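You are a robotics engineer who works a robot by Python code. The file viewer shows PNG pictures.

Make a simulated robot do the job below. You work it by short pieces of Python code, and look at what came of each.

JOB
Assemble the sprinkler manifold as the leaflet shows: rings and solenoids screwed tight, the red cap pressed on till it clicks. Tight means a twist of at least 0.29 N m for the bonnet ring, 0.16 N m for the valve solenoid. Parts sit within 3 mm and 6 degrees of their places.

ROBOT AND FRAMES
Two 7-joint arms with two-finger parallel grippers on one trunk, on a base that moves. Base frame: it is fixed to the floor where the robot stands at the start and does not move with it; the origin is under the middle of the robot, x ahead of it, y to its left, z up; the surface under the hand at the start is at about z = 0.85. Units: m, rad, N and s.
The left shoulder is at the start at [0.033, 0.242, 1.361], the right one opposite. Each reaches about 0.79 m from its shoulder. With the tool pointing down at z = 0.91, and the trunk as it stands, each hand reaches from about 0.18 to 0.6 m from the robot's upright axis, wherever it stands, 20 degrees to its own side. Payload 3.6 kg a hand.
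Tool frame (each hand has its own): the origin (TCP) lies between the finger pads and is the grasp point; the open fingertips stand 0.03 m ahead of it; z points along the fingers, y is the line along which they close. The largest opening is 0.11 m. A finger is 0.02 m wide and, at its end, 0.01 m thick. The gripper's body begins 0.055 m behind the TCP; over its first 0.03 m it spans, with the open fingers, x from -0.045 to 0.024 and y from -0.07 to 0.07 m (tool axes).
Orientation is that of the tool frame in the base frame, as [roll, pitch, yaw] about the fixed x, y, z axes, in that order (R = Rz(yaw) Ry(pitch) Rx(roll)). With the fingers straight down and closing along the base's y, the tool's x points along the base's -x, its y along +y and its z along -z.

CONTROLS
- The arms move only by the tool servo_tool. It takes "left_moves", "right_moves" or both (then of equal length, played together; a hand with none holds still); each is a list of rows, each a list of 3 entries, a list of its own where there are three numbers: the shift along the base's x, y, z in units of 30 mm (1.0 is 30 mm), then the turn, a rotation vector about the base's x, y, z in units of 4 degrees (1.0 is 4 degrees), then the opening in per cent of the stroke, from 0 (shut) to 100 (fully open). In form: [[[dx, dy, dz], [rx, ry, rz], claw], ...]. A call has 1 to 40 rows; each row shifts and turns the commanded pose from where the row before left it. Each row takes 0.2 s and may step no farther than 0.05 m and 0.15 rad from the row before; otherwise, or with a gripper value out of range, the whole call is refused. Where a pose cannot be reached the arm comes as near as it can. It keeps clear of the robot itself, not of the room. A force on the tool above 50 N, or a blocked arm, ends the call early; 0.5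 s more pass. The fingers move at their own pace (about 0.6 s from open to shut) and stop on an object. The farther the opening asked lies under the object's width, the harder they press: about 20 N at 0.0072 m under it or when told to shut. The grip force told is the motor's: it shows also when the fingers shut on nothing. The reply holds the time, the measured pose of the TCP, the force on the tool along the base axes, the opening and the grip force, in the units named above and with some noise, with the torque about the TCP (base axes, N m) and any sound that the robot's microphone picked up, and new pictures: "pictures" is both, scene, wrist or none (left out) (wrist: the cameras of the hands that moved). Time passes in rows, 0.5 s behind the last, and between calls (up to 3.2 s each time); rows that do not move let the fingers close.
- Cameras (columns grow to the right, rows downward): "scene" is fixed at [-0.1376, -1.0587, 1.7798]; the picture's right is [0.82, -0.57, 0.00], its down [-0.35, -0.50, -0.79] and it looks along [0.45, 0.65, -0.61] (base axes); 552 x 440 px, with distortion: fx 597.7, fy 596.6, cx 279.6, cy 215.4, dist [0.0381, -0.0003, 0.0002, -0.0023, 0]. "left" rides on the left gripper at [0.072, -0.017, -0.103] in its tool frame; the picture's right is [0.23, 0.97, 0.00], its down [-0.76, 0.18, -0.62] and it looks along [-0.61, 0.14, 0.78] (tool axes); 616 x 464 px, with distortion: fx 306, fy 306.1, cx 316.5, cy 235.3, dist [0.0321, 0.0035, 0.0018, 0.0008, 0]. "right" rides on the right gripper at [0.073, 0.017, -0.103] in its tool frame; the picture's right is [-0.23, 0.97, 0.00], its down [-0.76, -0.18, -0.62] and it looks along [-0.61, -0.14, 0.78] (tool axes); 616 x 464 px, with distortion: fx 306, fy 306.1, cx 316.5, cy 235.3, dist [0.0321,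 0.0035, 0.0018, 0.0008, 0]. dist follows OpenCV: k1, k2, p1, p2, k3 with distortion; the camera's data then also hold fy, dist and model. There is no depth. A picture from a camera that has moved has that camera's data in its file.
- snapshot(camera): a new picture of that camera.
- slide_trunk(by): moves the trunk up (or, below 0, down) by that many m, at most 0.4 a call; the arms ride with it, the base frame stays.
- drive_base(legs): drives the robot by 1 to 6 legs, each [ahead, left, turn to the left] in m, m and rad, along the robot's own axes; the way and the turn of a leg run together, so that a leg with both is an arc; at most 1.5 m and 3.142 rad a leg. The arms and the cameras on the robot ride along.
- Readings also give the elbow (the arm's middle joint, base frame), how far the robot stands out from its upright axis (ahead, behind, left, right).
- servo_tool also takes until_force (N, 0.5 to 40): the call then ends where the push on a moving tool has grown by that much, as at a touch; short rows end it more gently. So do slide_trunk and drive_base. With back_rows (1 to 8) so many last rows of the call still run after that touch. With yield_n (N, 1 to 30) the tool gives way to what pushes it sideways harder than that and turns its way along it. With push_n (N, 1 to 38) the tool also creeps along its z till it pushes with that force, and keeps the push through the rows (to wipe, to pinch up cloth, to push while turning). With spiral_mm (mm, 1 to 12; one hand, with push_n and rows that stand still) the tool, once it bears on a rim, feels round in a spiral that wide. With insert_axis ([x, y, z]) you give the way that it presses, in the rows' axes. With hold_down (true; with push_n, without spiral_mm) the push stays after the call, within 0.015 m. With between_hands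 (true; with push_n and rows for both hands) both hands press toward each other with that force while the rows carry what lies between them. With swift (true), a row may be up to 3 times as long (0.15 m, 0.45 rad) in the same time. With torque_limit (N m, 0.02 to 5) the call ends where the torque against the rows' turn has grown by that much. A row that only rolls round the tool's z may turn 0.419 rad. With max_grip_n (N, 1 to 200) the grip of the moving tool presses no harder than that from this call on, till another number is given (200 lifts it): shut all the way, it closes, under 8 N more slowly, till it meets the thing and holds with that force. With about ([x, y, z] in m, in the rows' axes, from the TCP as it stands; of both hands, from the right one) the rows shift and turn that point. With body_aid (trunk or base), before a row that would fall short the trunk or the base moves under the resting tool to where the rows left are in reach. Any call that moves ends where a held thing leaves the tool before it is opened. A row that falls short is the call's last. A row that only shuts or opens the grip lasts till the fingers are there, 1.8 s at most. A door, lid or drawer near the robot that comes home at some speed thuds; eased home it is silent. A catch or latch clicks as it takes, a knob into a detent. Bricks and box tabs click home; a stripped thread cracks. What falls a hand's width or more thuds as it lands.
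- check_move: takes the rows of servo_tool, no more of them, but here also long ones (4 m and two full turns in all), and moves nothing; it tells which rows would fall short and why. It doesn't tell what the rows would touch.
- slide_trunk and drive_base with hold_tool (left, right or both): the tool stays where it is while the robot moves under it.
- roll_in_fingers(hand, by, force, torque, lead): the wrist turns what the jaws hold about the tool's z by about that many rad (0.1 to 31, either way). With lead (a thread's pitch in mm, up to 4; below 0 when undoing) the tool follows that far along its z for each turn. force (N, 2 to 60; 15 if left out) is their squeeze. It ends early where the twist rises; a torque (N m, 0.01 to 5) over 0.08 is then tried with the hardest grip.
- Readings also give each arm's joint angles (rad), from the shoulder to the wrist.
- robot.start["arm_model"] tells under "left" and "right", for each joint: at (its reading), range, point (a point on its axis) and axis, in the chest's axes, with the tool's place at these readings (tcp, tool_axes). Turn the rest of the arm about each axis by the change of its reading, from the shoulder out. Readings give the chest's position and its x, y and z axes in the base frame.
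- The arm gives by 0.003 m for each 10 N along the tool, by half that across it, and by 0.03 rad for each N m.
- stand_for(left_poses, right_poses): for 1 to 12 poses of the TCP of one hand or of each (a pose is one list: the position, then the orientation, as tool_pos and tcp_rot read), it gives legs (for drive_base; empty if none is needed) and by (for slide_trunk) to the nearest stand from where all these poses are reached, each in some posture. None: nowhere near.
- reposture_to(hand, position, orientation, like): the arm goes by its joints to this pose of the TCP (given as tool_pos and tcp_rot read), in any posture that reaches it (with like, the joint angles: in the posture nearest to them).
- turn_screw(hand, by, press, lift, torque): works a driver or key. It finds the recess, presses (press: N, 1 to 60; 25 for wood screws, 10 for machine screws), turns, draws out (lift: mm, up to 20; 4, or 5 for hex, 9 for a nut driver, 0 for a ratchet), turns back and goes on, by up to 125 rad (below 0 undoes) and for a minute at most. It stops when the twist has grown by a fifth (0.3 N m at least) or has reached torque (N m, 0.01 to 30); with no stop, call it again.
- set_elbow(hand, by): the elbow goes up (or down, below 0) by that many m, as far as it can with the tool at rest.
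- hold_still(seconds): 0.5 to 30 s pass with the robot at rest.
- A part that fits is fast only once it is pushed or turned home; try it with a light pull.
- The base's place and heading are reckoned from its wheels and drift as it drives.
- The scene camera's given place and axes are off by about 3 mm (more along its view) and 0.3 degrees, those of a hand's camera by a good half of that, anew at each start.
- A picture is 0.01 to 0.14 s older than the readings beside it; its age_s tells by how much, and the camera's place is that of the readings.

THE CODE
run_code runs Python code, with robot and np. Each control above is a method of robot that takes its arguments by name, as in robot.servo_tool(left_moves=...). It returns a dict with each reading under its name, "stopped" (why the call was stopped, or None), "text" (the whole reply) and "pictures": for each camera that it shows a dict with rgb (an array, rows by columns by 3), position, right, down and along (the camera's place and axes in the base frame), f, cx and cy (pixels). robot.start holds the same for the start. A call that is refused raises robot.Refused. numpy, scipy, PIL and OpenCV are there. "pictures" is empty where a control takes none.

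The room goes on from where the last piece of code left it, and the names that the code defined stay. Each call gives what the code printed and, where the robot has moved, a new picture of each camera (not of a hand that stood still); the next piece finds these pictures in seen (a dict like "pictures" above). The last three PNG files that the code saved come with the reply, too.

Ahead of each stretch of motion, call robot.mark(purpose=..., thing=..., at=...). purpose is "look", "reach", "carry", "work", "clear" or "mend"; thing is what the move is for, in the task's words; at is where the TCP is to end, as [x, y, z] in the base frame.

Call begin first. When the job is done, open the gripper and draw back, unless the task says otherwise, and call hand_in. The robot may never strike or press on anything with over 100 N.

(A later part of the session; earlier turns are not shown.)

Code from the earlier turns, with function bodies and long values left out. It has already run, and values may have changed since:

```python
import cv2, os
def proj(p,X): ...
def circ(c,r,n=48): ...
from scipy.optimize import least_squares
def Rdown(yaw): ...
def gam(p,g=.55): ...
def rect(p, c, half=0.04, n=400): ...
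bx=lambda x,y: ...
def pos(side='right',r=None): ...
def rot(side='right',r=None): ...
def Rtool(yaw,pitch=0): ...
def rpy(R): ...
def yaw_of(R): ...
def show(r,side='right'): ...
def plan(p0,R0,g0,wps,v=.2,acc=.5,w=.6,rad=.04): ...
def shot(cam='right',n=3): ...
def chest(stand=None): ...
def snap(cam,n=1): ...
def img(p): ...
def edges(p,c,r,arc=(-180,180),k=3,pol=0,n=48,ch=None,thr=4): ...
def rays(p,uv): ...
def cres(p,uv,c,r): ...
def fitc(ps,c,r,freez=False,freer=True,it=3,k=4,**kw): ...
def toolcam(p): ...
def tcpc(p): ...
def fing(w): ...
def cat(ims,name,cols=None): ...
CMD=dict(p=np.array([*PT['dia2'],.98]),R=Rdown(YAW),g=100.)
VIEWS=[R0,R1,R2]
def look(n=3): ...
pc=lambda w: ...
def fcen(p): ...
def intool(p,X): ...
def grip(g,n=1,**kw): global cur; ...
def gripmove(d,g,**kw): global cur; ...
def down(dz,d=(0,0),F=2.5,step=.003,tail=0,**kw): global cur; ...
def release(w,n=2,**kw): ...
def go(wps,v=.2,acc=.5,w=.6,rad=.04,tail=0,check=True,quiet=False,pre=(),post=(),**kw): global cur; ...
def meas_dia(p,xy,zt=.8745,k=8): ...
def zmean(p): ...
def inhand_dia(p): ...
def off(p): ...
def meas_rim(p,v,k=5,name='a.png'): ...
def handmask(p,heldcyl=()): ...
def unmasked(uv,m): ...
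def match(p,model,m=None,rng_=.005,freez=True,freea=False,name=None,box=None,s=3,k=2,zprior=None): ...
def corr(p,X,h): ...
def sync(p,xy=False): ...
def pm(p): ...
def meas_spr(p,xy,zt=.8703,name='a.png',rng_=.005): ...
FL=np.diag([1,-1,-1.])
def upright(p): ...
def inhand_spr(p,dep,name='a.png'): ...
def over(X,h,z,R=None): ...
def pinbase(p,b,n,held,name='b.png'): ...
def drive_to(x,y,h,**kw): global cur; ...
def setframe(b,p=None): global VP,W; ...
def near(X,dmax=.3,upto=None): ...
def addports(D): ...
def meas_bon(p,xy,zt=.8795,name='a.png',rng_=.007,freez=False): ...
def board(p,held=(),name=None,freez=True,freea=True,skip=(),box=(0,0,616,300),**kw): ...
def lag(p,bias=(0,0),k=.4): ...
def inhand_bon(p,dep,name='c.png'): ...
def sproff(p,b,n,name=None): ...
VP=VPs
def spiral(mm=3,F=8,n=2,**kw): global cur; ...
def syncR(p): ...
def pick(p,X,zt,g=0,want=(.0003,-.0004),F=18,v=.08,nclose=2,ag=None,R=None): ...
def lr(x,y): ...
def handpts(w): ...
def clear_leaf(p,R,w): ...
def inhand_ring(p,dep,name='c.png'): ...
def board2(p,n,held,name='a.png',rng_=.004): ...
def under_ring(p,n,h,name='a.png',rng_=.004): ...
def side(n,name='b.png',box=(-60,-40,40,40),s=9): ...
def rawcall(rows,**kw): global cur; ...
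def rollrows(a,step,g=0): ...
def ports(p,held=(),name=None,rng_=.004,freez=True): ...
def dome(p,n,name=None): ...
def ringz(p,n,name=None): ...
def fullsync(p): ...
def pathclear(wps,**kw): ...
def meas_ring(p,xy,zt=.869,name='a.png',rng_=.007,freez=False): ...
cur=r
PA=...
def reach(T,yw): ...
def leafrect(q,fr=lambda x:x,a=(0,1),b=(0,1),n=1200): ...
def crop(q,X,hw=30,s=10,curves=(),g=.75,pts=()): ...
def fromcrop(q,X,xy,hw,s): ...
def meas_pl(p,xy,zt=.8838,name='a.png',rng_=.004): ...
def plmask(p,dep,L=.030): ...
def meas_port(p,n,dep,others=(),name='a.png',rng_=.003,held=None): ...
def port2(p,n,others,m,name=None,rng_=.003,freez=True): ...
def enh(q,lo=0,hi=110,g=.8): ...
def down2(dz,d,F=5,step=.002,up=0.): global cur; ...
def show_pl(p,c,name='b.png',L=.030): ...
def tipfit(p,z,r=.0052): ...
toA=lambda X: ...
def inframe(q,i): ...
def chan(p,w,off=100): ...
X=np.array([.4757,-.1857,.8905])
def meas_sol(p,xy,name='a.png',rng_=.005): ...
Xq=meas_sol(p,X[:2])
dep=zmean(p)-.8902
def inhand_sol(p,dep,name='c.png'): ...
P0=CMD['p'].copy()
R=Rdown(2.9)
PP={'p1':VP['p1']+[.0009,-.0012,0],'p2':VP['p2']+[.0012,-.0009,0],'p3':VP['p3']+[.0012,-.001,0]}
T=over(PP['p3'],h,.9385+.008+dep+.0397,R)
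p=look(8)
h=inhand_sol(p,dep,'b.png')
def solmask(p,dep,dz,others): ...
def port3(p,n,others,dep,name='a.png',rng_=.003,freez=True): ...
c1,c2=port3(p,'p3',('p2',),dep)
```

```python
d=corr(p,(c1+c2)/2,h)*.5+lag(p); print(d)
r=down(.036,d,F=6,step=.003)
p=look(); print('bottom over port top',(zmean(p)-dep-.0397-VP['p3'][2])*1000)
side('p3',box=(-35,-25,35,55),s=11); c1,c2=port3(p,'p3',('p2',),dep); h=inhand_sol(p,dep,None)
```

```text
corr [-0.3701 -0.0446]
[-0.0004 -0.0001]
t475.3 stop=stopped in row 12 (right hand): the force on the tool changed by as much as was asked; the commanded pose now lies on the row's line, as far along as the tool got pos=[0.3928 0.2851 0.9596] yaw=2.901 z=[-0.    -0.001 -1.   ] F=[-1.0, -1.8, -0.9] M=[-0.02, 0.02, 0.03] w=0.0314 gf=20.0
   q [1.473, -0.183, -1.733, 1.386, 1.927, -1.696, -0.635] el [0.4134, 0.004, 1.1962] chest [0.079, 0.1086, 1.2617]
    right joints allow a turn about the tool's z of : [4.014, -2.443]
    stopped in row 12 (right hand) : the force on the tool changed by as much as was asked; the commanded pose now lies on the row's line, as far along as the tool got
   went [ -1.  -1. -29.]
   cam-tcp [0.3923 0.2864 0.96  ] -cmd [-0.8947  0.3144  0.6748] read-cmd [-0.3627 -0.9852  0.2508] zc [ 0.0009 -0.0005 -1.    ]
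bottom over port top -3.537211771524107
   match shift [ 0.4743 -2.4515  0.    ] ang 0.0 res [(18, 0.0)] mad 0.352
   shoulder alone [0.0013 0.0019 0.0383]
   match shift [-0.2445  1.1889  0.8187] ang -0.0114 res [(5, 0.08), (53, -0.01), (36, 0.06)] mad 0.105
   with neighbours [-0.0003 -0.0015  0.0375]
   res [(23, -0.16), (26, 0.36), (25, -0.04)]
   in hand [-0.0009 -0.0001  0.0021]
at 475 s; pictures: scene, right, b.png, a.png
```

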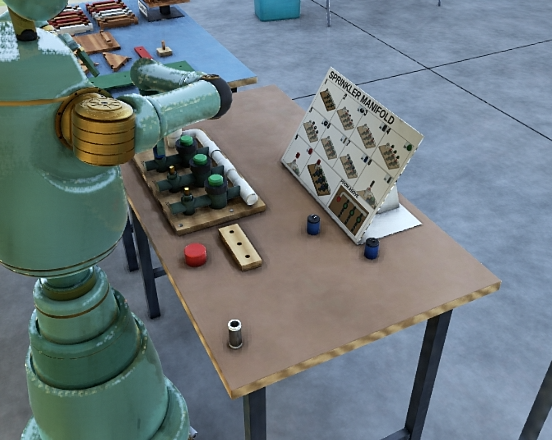

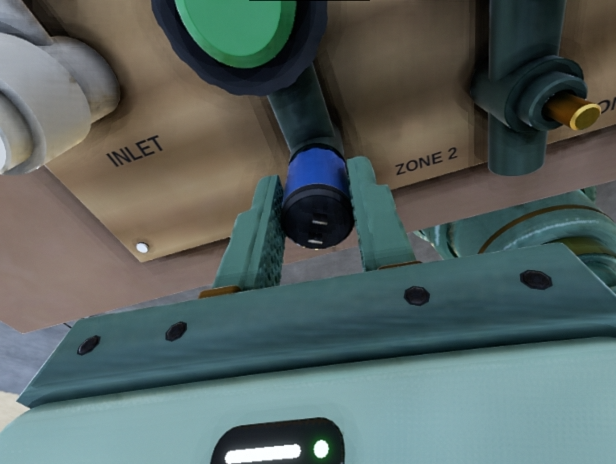

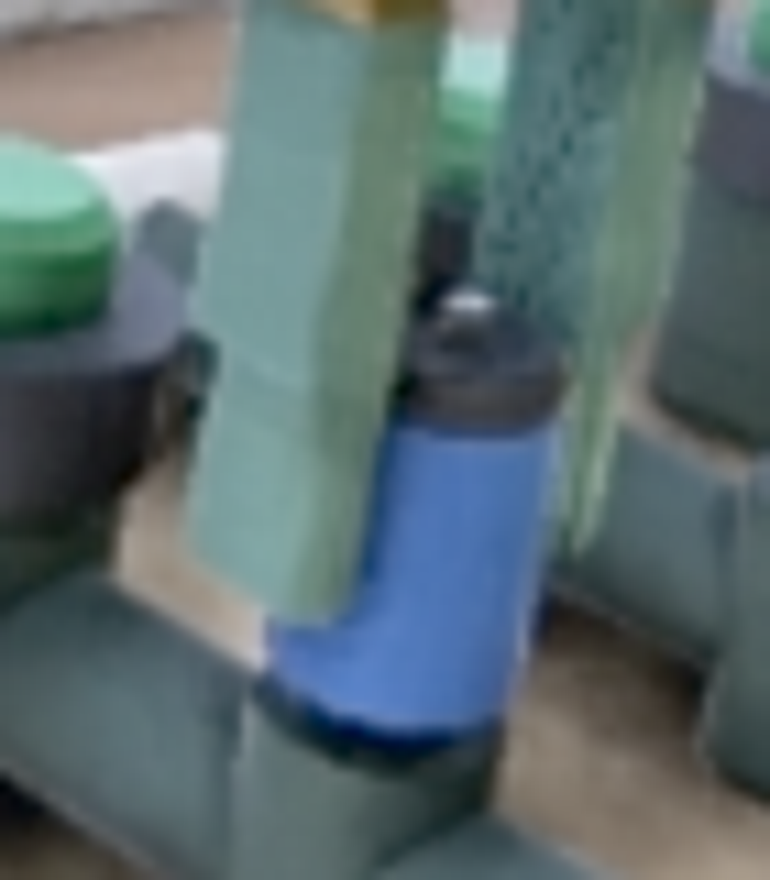

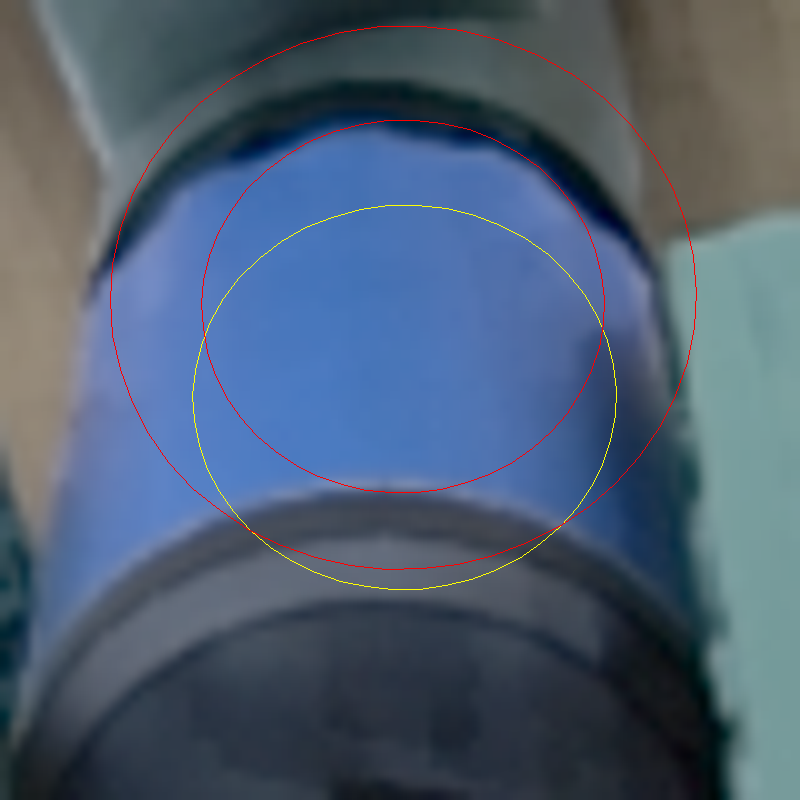

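```python
Rs1_c=p
robot.mark(purpose='work',thing='screw the solenoid tight on the far port',at=[float(pos()[0]),float(pos()[1]),0.954])
ab=p['Rc']@np.array([-.0012,0,0]); z0=zmean(p)
r=rawcall(rollrows(3.6,.24),push_n=5,torque_limit=.14,about=[float(ab[0]),float(ab[1]),0.])
CMD['p']=pos().copy()
p=look(); print('bottom over port top',(zmean(p)-dep-.0397-VP['p3'][2])*1000)
side('p3',box=(-35,-25,35,55),s=11); c1,c2=port3(p,'p3',('p2',),dep); h=inhand_sol(p,dep,None)
```

```text
t478.9 stop=None pos=[0.3893 0.288  0.9576] yaw=-0.699 z=[-0.002 -0.001 -1.   ] F=[-2.6, 2.3, 3.4] M=[-0.02, 0.02, 0.03] w=0.0314 gf=20.2
   q [1.85, -0.333, -2.154, 1.388, 2.234, -1.157, 2.726] el [0.3974, 0.0392, 1.2991] chest [0.0788, 0.1094, 1.2606]
    right joints allow a turn about the tool's z of : [0.349, -6.109]
   went [-3.5  2.9 -2. ] yaw 2.9005926535897935 -> -0.6985926535897931
   cam-tcp [0.3924 0.287  0.958 ] -cmd [ 3.1469 -1.047   0.3624] read-cmd [0. 0. 0.] zc [-0.002   0.0025 -1.    ]
bottom over port top -5.567978571863308
   match shift [-2.7808  2.8411  0.    ] ang 0.0 res [(20, 0.25)] mad 0.539
   shoulder alone [0.0036 0.0003 0.0363]
   match shift [-1.1782  4.0343  2.8368] ang 0.0072 res [(18, 0.06), (20, -0.05), (15, 0.01)] mad 0.209
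   with neighbours [0.0031 0.0022 0.0335]
   res [(24, -0.09), (26, 0.13), (25, -0.15)]
   in hand [-0.0008 -0.0002  0.0021]
at 479 s; pictures: scene, right, b.png, a.png
```

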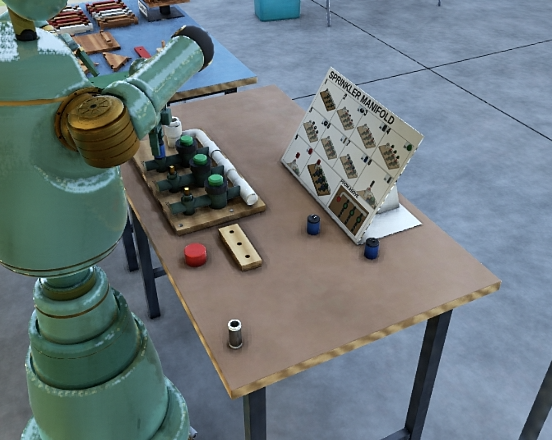

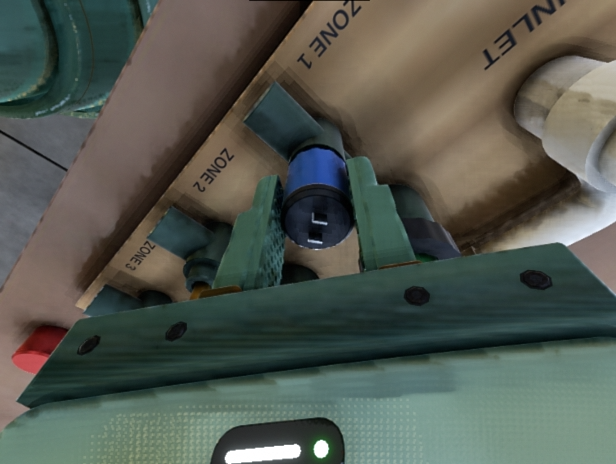

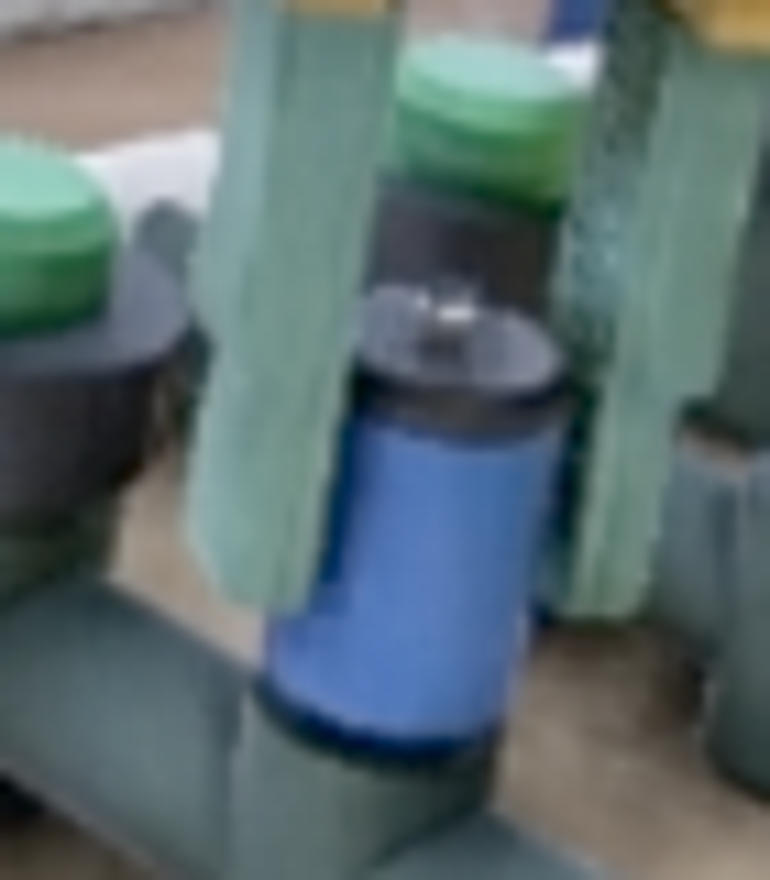

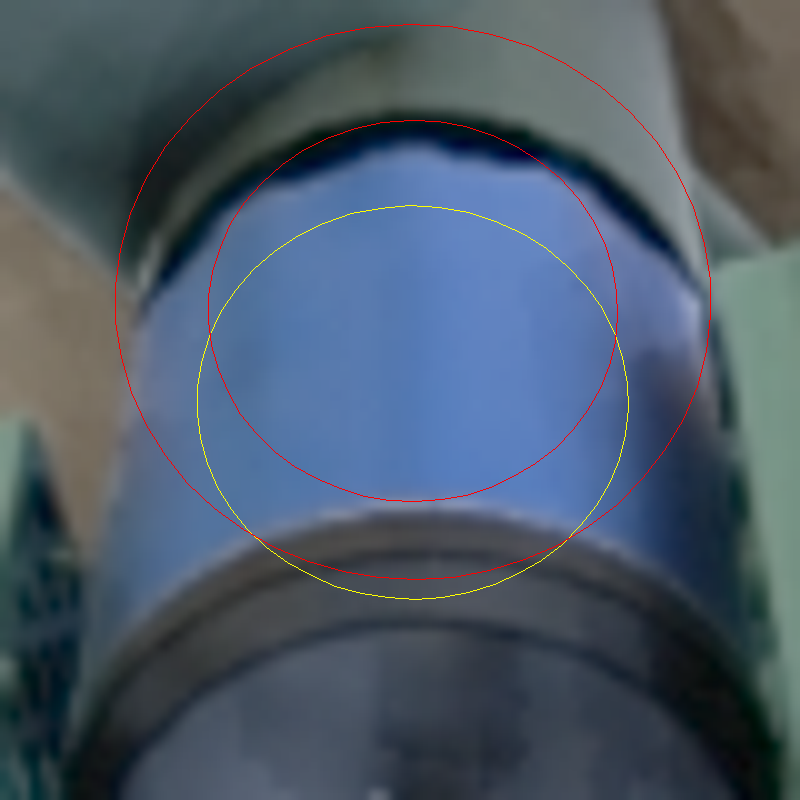

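```python
r=robot.roll_in_fingers(hand='right',by=26,force=15,torque=0.24,lead=2); cur=r; show(r); print(r['text'][-160:])
CMD['p']=pos().copy()
p=look(); print('tcp over port top',(zmean(p)-VP['p3'][2])*1000)
side('p3',box=(-35,-25,35,55),s=11); crop(p,PP['p3']+[0,0,.01],70,6,[],g=.6)[0].save('a.png')
```

```text
t541.4 stop=the twist at the wrist rose to the torque asked for pos=[0.3914 0.2869 0.955 ] yaw=0.771 z=[-0.002  0.006 -1.   ] F=[0.6, 0.0, 0.6] M=[-0.01, 0.02, 0.0] w=0.0483 gf=0.0
   q [1.553, -0.204, -1.84, 1.386, 1.969, -1.555, 1.452] el [0.4161, 0.0063, 1.2204] chest [0.0793, 0.1091, 1.2606]
    fingers rolled : 14.835
    strokes : 7
    right_mean force : [-0.08, 0.22, 0.2]
51, -0.0891], [-0.1516, 0.9884, -0.0003], [0.088, 0.0138, 0.996]]
fingers rolled: 14.835
strokes: 7
stopped: the twist at the wrist rose to the torque asked for
   cam-tcp [0.3923 0.2873 0.9529] -cmd [ 0.9009  0.3562 -2.145 ] read-cmd [0. 0. 0.] zc [-0.0018  0.0044 -1.    ]
tcp over port top 32.427484671808
at 541 s; pictures: scene, right, b.png, a.png
```

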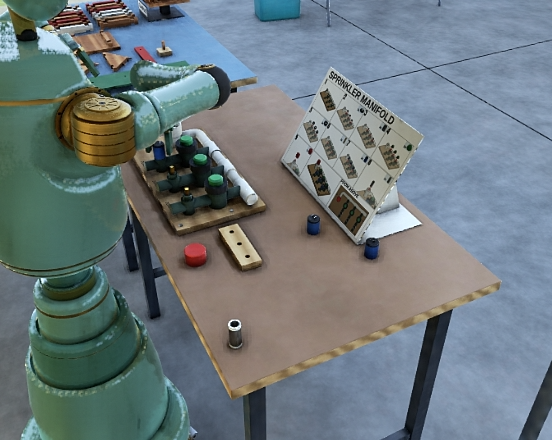

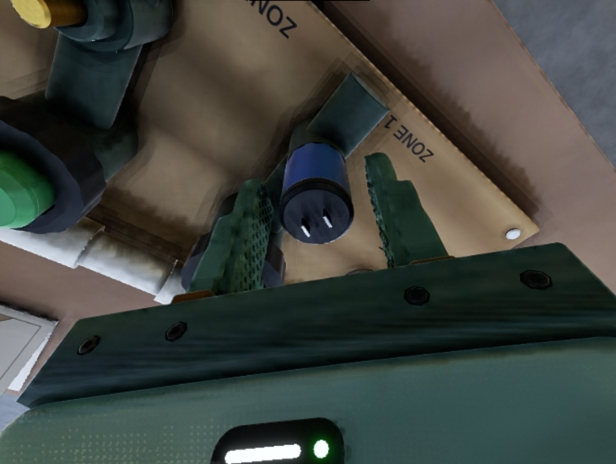

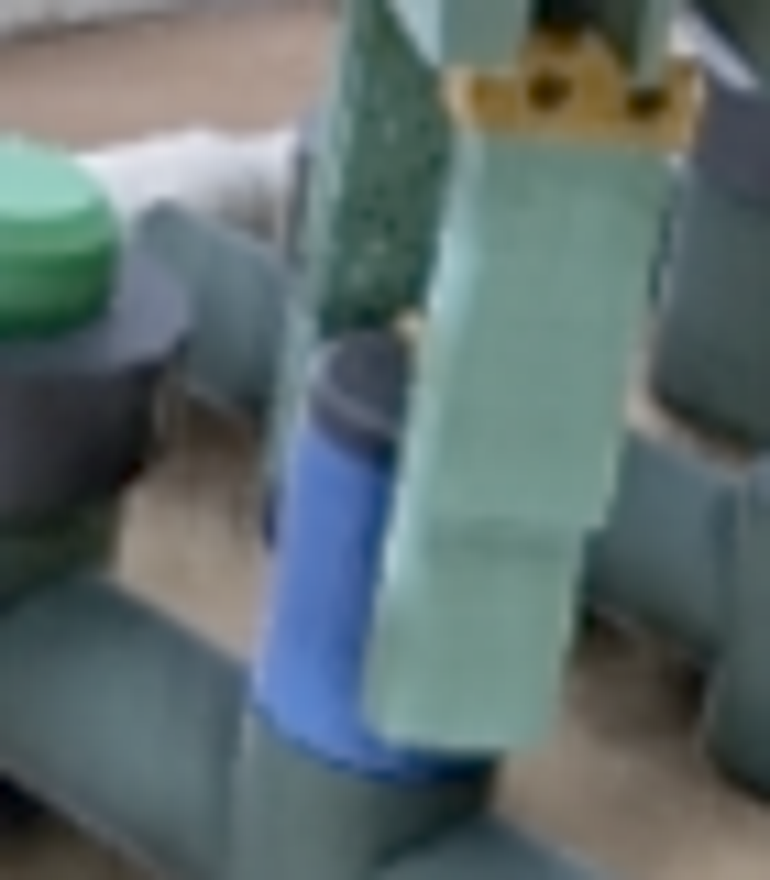

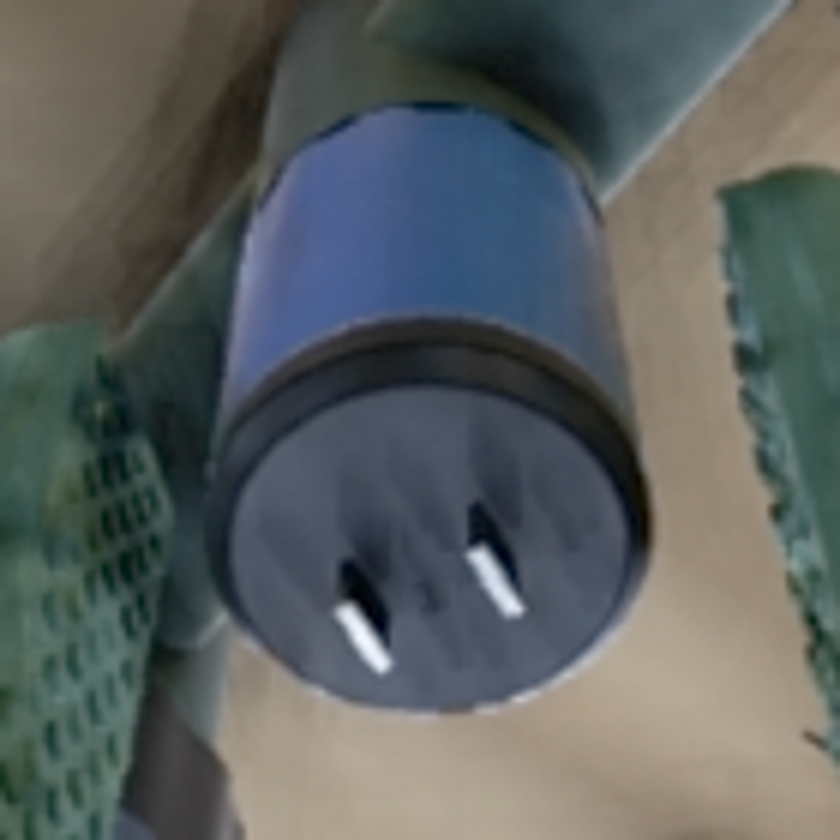

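```python
fullsync(p); CMD['g']=pc(.0483)
q=[v for v in VIEWS if abs(v['tcp'][0]-.4758)<.001 and abs(v['tcp'][2]-.9371)<.001][0]
X2=meas_sol(q,W(PA['sol2'])[:2],rng_=.007); X2[:2]+=(q['tcp']-q['tc'])[:2]/2
P0=CMD['p'].copy()
for yw in (.8,1.3,1.8):
    wps=[(P0+[0,0,.052],Rdown(.8),None),([X2[0]-.04,X2[1]+.05,1.0],Rdown(yw),pc(.05)),([X2[0],X2[1],.937],None,None),([X2[0],X2[1],.893],None,None)]
    pathclear(wps,v=.25)
```

```text
match shift [ 1.3727 -4.7734  0.    ] ang 0.0 res [(31, -0.12), (28, -0.07), (28, 0.93)] mad 0.227
   res [(30, -0.06), (30, 0.29), (29, -0.01)]
   solenoid [ 0.5911 -0.1549  0.8905] tool [ 0.0204 -0.1172  0.047 ]
   leaflet room [0.299 0.311 0.296 0.272 0.251 0.23  0.209 0.187 0.166 0.145 0.119 0.083 0.05  0.036 0.032]
   15 every row is in reach
   leaflet room [0.299 0.311 0.296 0.272 0.251 0.23  0.209 0.188 0.167 0.145 0.12  0.084 0.051 0.037 0.033]
   15 every row is in reach
   leaflet room [0.299 0.311 0.299 0.274 0.252 0.231 0.211 0.19  0.167 0.146 0.12  0.084 0.051 0.036 0.032]
   15 every row is in reach
at 541 s; pictures: scene, a.png
```

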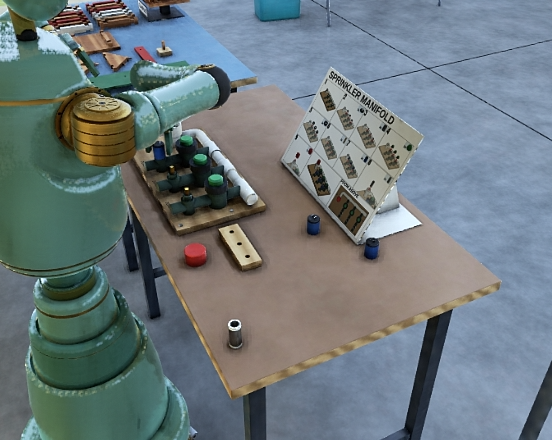

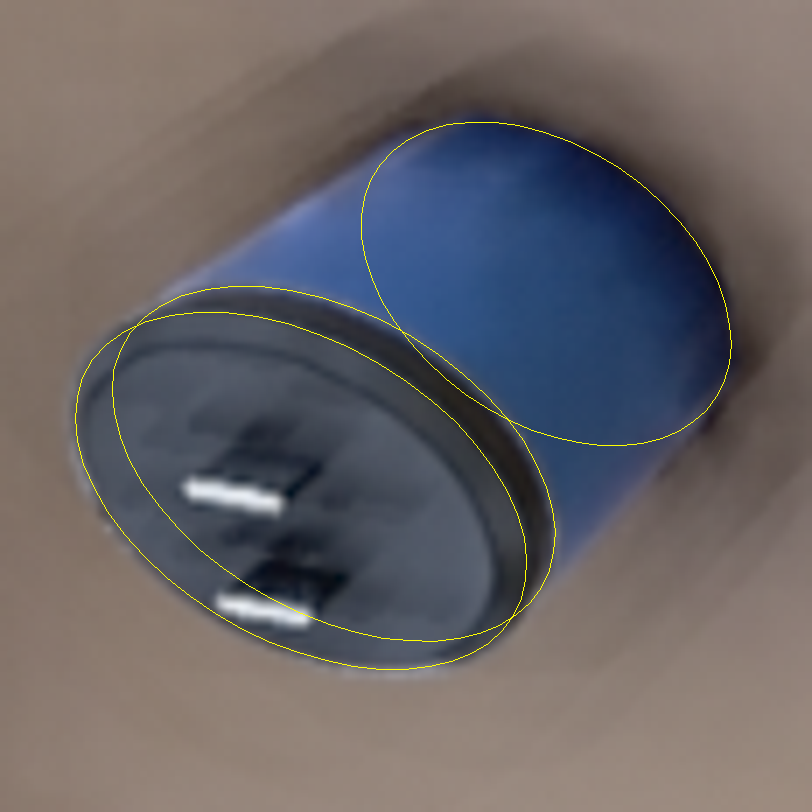

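```python
robot.mark(purpose='reach',thing='second solenoid',at=[float(X2[0]),float(X2[1]),0.893])
wps=[(P0+[0,0,.054],Rdown(.79),None),([X2[0]-.03,X2[1]+.04,1.0],Rdown(1.3),pc(.05)),([X2[0],X2[1],.937],None,None)]
r=go(wps,v=.25,rad=.02,tail=2)
p=look(); Xq=meas_sol(p,X2[:2])
side('p3',box=(-35,-25,35,55),s=10)
```

```text
t545.0 stop=None pos=[ 0.591  -0.1558  0.937 ] yaw=1.295 z=[ 0.003  0.003 -1.   ] F=[0.4, -0.1, 0.0] M=[0.0, -0.01, 0.02] w=0.0501 gf=0.1
   q [1.417, 0.934, -1.642, 1.525, 1.887, -1.541, -0.075] el [0.3726, -0.3281, 1.2078] chest [0.0785, 0.1084, 1.2626]
    right joints allow a turn about the tool's z of : [3.142, -2.967]
    right_mean force : [0.05, -0.03, -0.14]
   cam-tcp [ 0.5911 -0.155   0.9374] -cmd [0.2127 0.2381 0.3969] read-cmd [ 0.0836 -0.5309  0.    ] zc [ 0.0024  0.0017 -1.    ]
   match shift [-0.4065  1.2669  0.    ] ang 0.0 res [(32, 0.0), (28, -0.06), (26, -0.02)] mad 0.143
   res [(28, 0.05), (30, 0.01), (30, 0.02)]
   solenoid [ 0.5904 -0.1542  0.8904] tool [-0.0005  0.001   0.047 ]
at 545 s; pictures: scene, right, a.png, b.png
```

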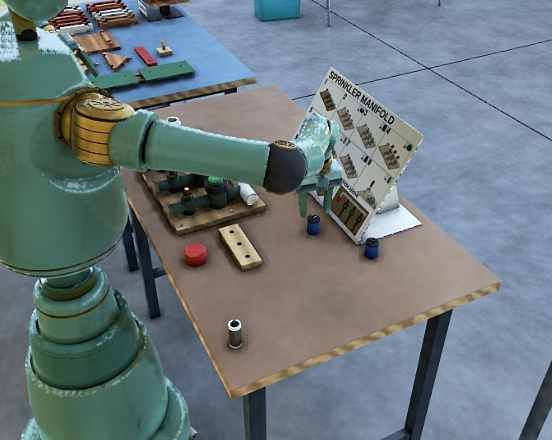

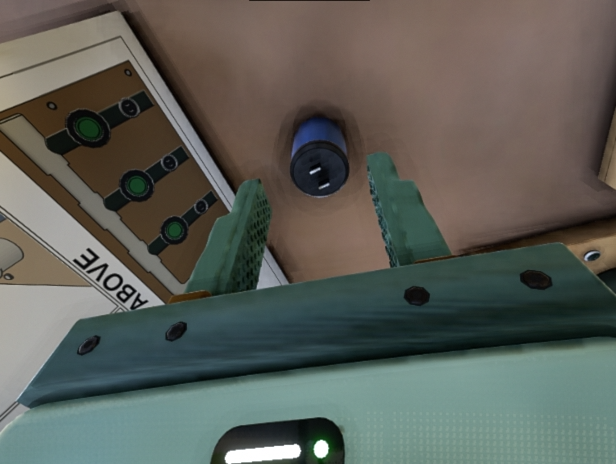

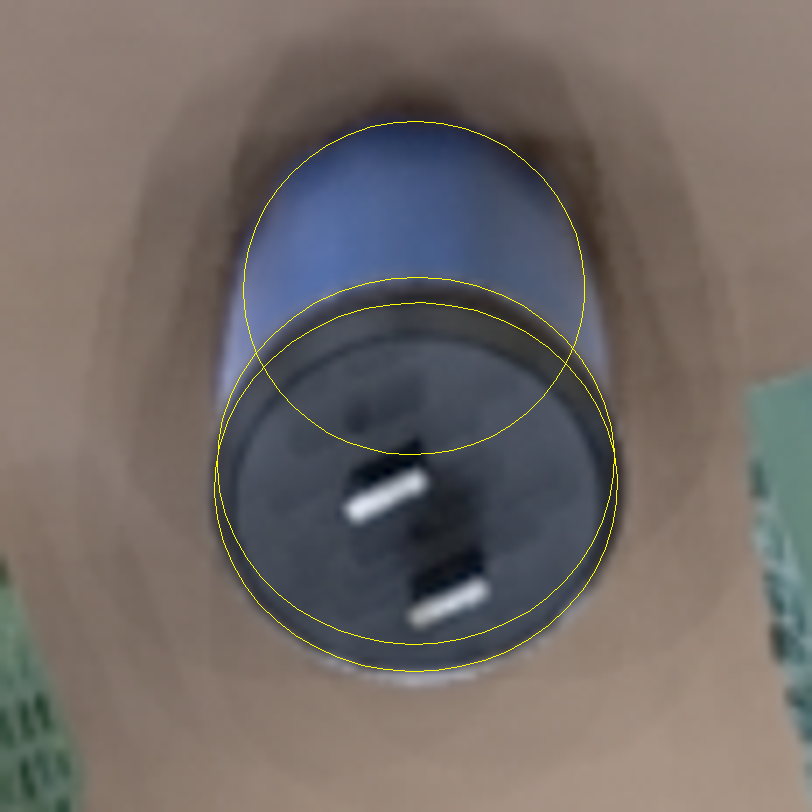

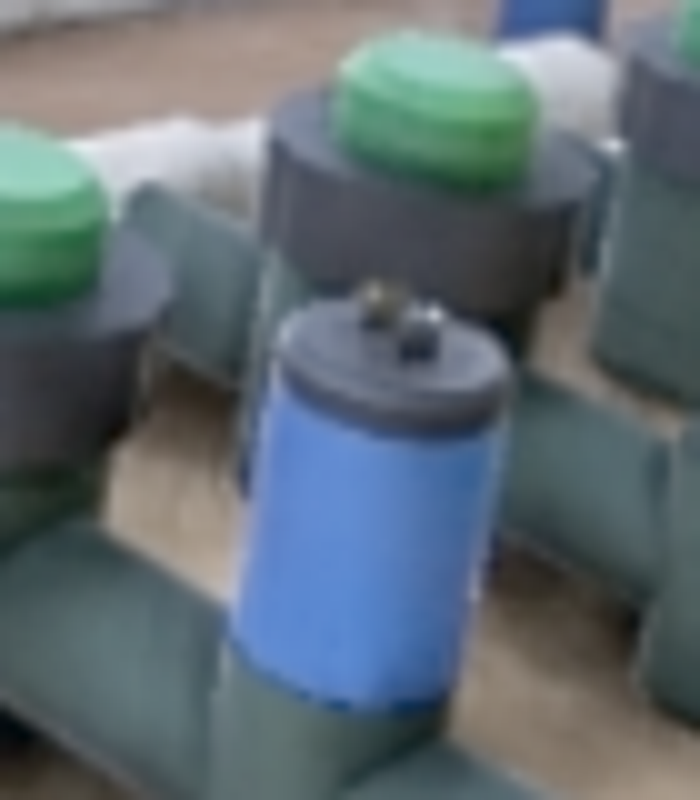

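```python
r=pick(p,Xq,.893,F=20,want=(.0007,-.0003))
p=look(); dep=zmean(p)-.8902; print(dep); Rs2_a=p
h=inhand_sol(p,dep,None)
assert .026<cur['right_grip_width']<.033
P0=CMD['p'].copy(); R=Rdown(2.75)
T=over(PP['p2']+[-.0004,0,0],h,.9385+.008+dep+.0397,R)
robot.mark(purpose='carry',thing='solenoid onto the middle port',at=[float(T[0]),float(T[1]),0.96])
r=go([(P0+[-.012,.012,.11],Rdown(1.4),None),([.47,.03,1.024],Rdown(2.15),None),(T+[.004,-.008,.028],R,None),(T,None,None)],v=.24,rad=.04,tail=2)
p=look(8); Rs2_b=p; h=inhand_sol(p,dep,None); c1,c2=port3(p,'p2',('p1',),dep)
side('p2',box=(-35,-20,35,60),s=11)
```

```text
shift [ -0.8351   1.4336 -44.1985]
t547.4 stop=None pos=[ 0.5912 -0.1544  0.893 ] yaw=1.295 z=[ 0.002  0.001 -1.   ] F=[-0.1, 0.1, 0.9] M=[-0.01, 0.02, -0.04] w=0.0309 gf=19.6
   q [1.326, 0.89, -1.642, 1.449, 1.808, -1.443, -0.129] el [0.3757, -0.3167, 1.1875] chest [0.0784, 0.1084, 1.2626]
    right joints allow a turn about the tool's z of : [3.142, -2.793]
    right_mean force : [0.0, -0.09, 0.5]
   cam-tcp [ 0.5904 -0.1545  0.8929] -cmd [ 0.3341 -0.6395  0.0619] read-cmd [ 1.1187 -0.5645  0.1985] zc [ 0.0025  0.0026 -1.    ]
0.0027317062117530044
   res [(22, 0.01), (26, 0.15), (24, 0.07)]
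   in hand [ 0.0005 -0.0003  0.0027]
t551.6 stop=None pos=[0.3779 0.1773 0.9886] yaw=2.748 z=[ 0.006  0.004 -1.   ] F=[-0.2, -0.1, -0.6] M=[0.02, -0.01, 0.01] w=0.0309 gf=19.7
   q [1.477, 0.171, -1.66, 1.908, 1.932, -1.834, -0.267] el [0.4393, -0.1069, 1.2022] chest [0.0785, 0.1086, 1.2626]
    right joints allow a turn about the tool's z of : [4.189, -3.142]
    right_mean force : [0.37, -0.06, -0.91]
   cam-tcp [0.3771 0.1769 0.9895] -cmd [-0.103  -0.6679  0.558 ] read-cmd [ 0.6521 -0.315  -0.3317] zc [ 0.0034  0.0044 -1.    ]
   res [(22, -0.04), (28, 0.66), (24, -0.04)]
   in hand [ 0.0003 -0.0001  0.0027]
   match shift [-0.2132 -0.581   0.    ] ang 0.0 res [(36, -0.01)] mad 0.125
   shoulder alone [ 0.0007 -0.0001  0.0675]
   match shift [-0.725  -0.1063 -2.3041] ang -0.0049 res [(36, 0.06), (51, 0.31), (32, 0.18)] mad 0.179
   with neighbours [ 0.     -0.0003  0.0699]
at 552 s; pictures: scene, right, a.png, b.png
```

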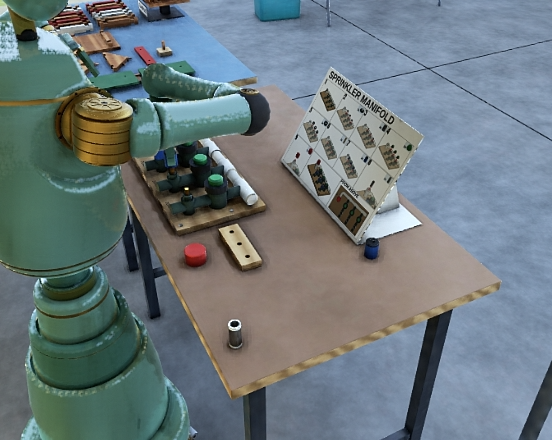

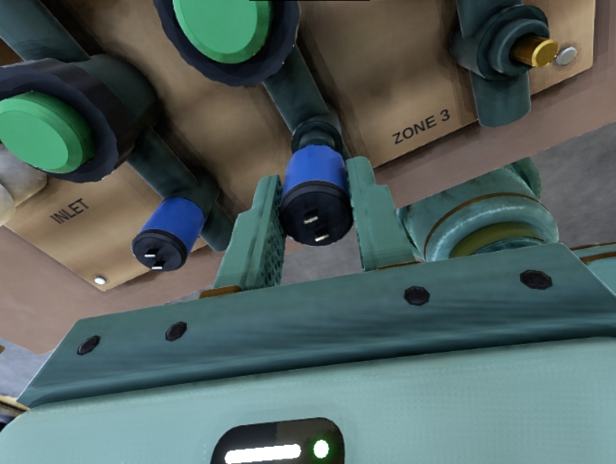

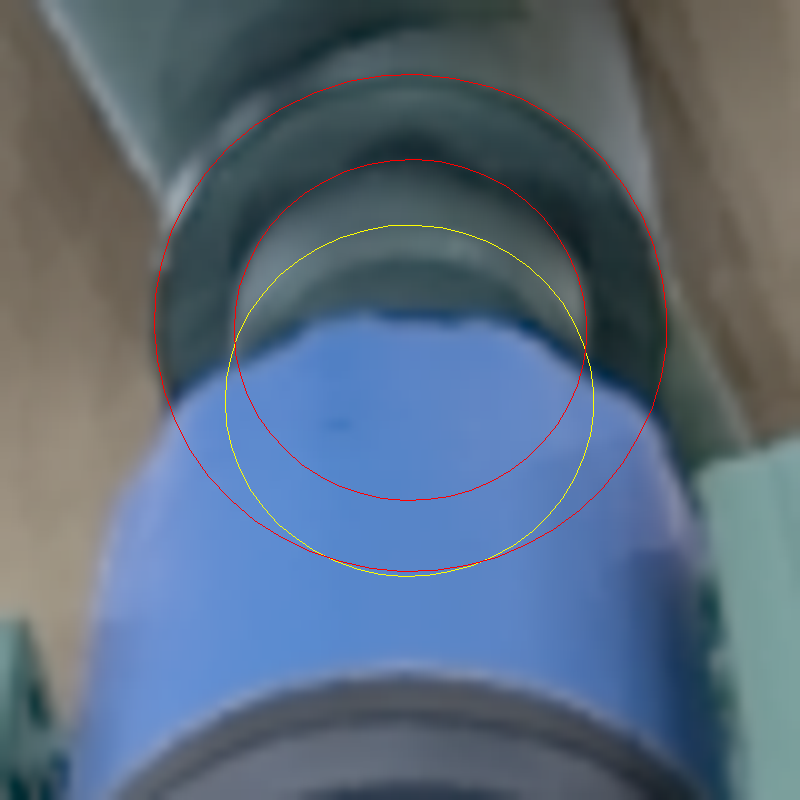

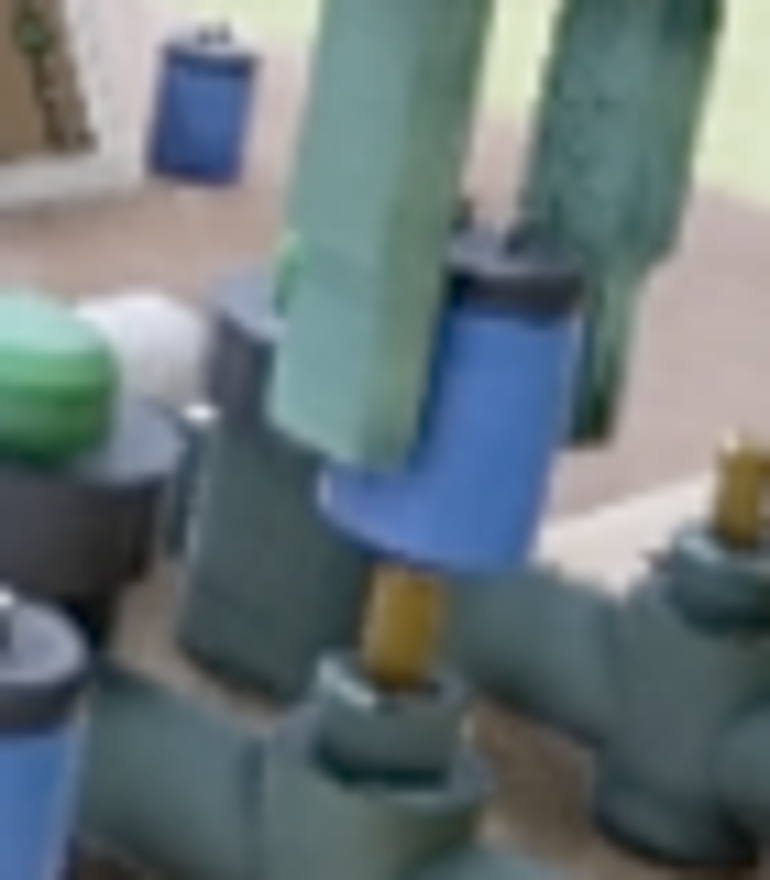

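```python
d=corr(p,(c1+c2)/2,h)*.5+lag(p); print(d)
r=down(.036,d,F=6,step=.003)
p=look(); bo=(zmean(p)-dep-.0397-VP['p2'][2])*1000; print('bottom over port top',bo)
side('p2',name='c.png',box=(-35,-25,35,55),s=8)
if -5.5<bo<-2.2:
    robot.mark(purpose='work',thing='screw the solenoid tight on the middle port',at=[float(pos()[0]),float(pos()[1]),0.954])
    r=rawcall(rollrows(3.0,.24),push_n=5,torque_limit=.14)
    CMD['p']=pos().copy()
    p=look(); print('bottom over port top',(zmean(p)-dep-.0397-VP['p2'][2])*1000)
    side('p2',box=(-35,-25,35,55),s=8); h=inhand_sol(p,dep,'a.png')
```

```text
corr [0.0716 0.0665]
[ 0.0001 -0.0002]
t554.5 stop=stopped in row 12 (right hand): the force on the tool changed by as much as was asked; the commanded pose now lies on the row's line, as far along as the tool got pos=[0.3774 0.1763 0.9593] yaw=2.747 z=[ 0.007  0.005 -1.   ] F=[1.8, 2.5, -1.2] M=[0.03, -0.03, -0.02] w=0.0309 gf=19.8
   q [1.41, 0.169, -1.689, 1.878, 1.843, -1.803, -0.297] el [0.4376, -0.1045, 1.1802] chest [0.0786, 0.1089, 1.2626]
    right joints allow a turn about the tool's z of : [3.491, -2.793]
    stopped in row 12 (right hand) : the force on the tool changed by as much as was asked; the commanded pose now lies on the row's line, as far along as the tool got
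   went [ -0.5  -1.  -29.3]
   cam-tcp [0.3775 0.1762 0.96  ] -cmd [ 0.1039 -1.2515  0.3913] read-cmd [ 0.0065 -1.1516 -0.3317] zc [ 0.0044  0.0043 -1.    ]
bottom over port top -4.270221835662613
t557.5 stop=None pos=[0.3758 0.1772 0.9583] yaw=-0.256 z=[-0.    -0.005 -1.   ] F=[-0.9, 2.8, 3.7] M=[0.01, 0.0, 0.07] w=0.0309 gf=20.1
   q [1.709, 0.082, -1.981, 1.868, 1.892, -1.384, 2.59] el [0.4442, -0.0781, 1.2637] chest [0.0791, 0.1094, 1.2612]
    right joints allow a turn about the tool's z of : [1.047, -5.76]
   went [-1.6  0.9 -1. ] yaw 2.746592653589793 -> -0.2555926535897931
   cam-tcp [0.377  0.177  0.9597] -cmd [ 1.1535 -0.1753  1.4428] read-cmd [0. 0. 0.] zc [-0.0013 -0.0037 -1.    ]
bottom over port top -4.910288725505141
   res [(21, -0.08), (26, 0.28), (22, -0.1)]
   in hand [ 0.0008 -0.0004  0.0027]
at 558 s; pictures: scene, right, c.png, b.png, a.png
```

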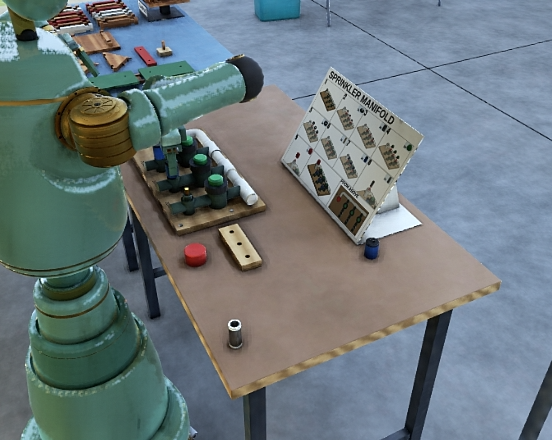

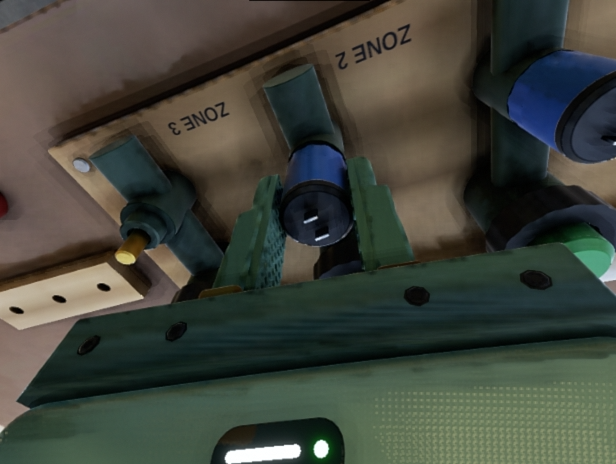

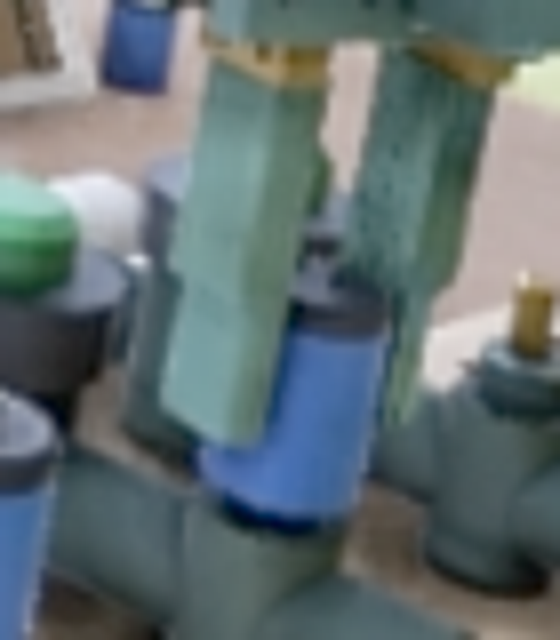

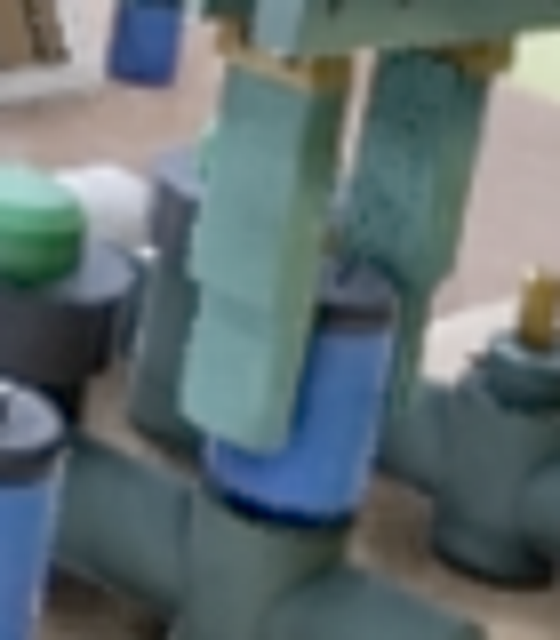

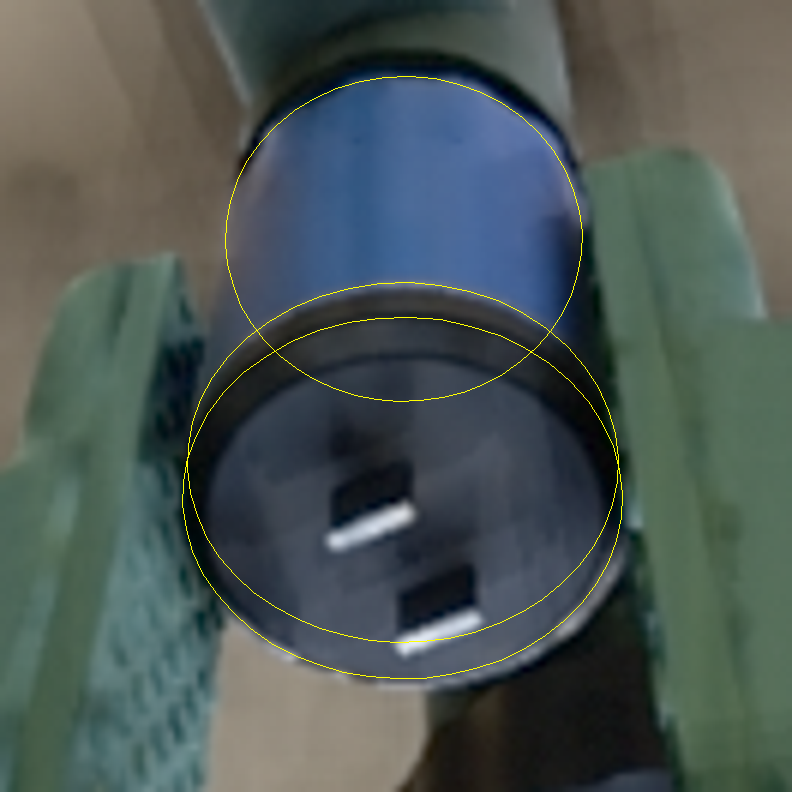

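```python
r=robot.roll_in_fingers(hand='right',by=24,force=15,torque=0.24,lead=2); cur=r; show(r); print(r['text'][-100:])
CMD['p']=pos().copy()
p=look(); print('tcp over port top',(zmean(p)-VP['p2'][2])*1000)
side('p2',box=(-35,-25,35,55),s=9); crop(p,PP['p2']+[0,0,.01],70,6,[],g=.6)[0].save('a.png')
fullsync(p); CMD['g']=pc(cur['right_grip_width'])
X3=W(PA['sol3']); ids=[i for i in near(X3,.3) if i>30]; print(ids,X3)
P0=CMD['p'].copy()
for yw in (.3,.8,1.3):
    wps=[(P0+[0,0,.054],None,None),([X3[0]-.06,X3[1]+.035,1.0],Rdown(yw),pc(.05)),([X3[0],X3[1],.937],None,None),([X3[0],X3[1],.893],None,None)]
    pathclear(wps,v=.25)
```

```text
t620.4 stop=the twist at the wrist rose to the torque asked for pos=[0.3766 0.1772 0.9528] yaw=0.725 z=[-0.004 -0.003 -1.   ] F=[-0.2, 0.6, -0.3] M=[0.05, -0.02, -0.04] w=0.0483 gf=0.1
   q [1.869, -0.009, -2.15, 1.862, 1.936, -1.124, 1.522] el [0.4361, -0.0533, 1.3079] chest [0.0791, 0.1096, 1.2595]
    fingers rolled : 15.533
    strokes : 7
    right_mean force : [0.02, 0.02, 0.08]
959]]
fingers rolled: 15.533
strokes: 7
stopped: the twist at the wrist rose to the torque asked for
   cam-tcp [0.3771 0.1761 0.9527] -cmd [ 0.4556 -1.1148 -0.1312] read-cmd [0. 0. 0.] zc [-0.0035 -0.0029 -1.    ]
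tcp over port top 31.234376870408198
[] [ 0.6483 -0.3004  0.893 ]
   leaflet room [0.29  0.303 0.291 0.268 0.245 0.222 0.199 0.176 0.153 0.13  0.107 0.087 0.062 0.022 0.008 0.007]
   16 every row is in reach
   leaflet room [0.29  0.303 0.291 0.267 0.243 0.219 0.195 0.17  0.146 0.122 0.098 0.071 0.045 0.027 0.02  0.016]
   16 every row is in reach
   leaflet room [0.29  0.303 0.291 0.266 0.242 0.218 0.195 0.171 0.147 0.123 0.099 0.07  0.033 0.01  0.007 0.009]
   16 every row is in reach
at 620 s; pictures: scene, right, b.png, a.png
```

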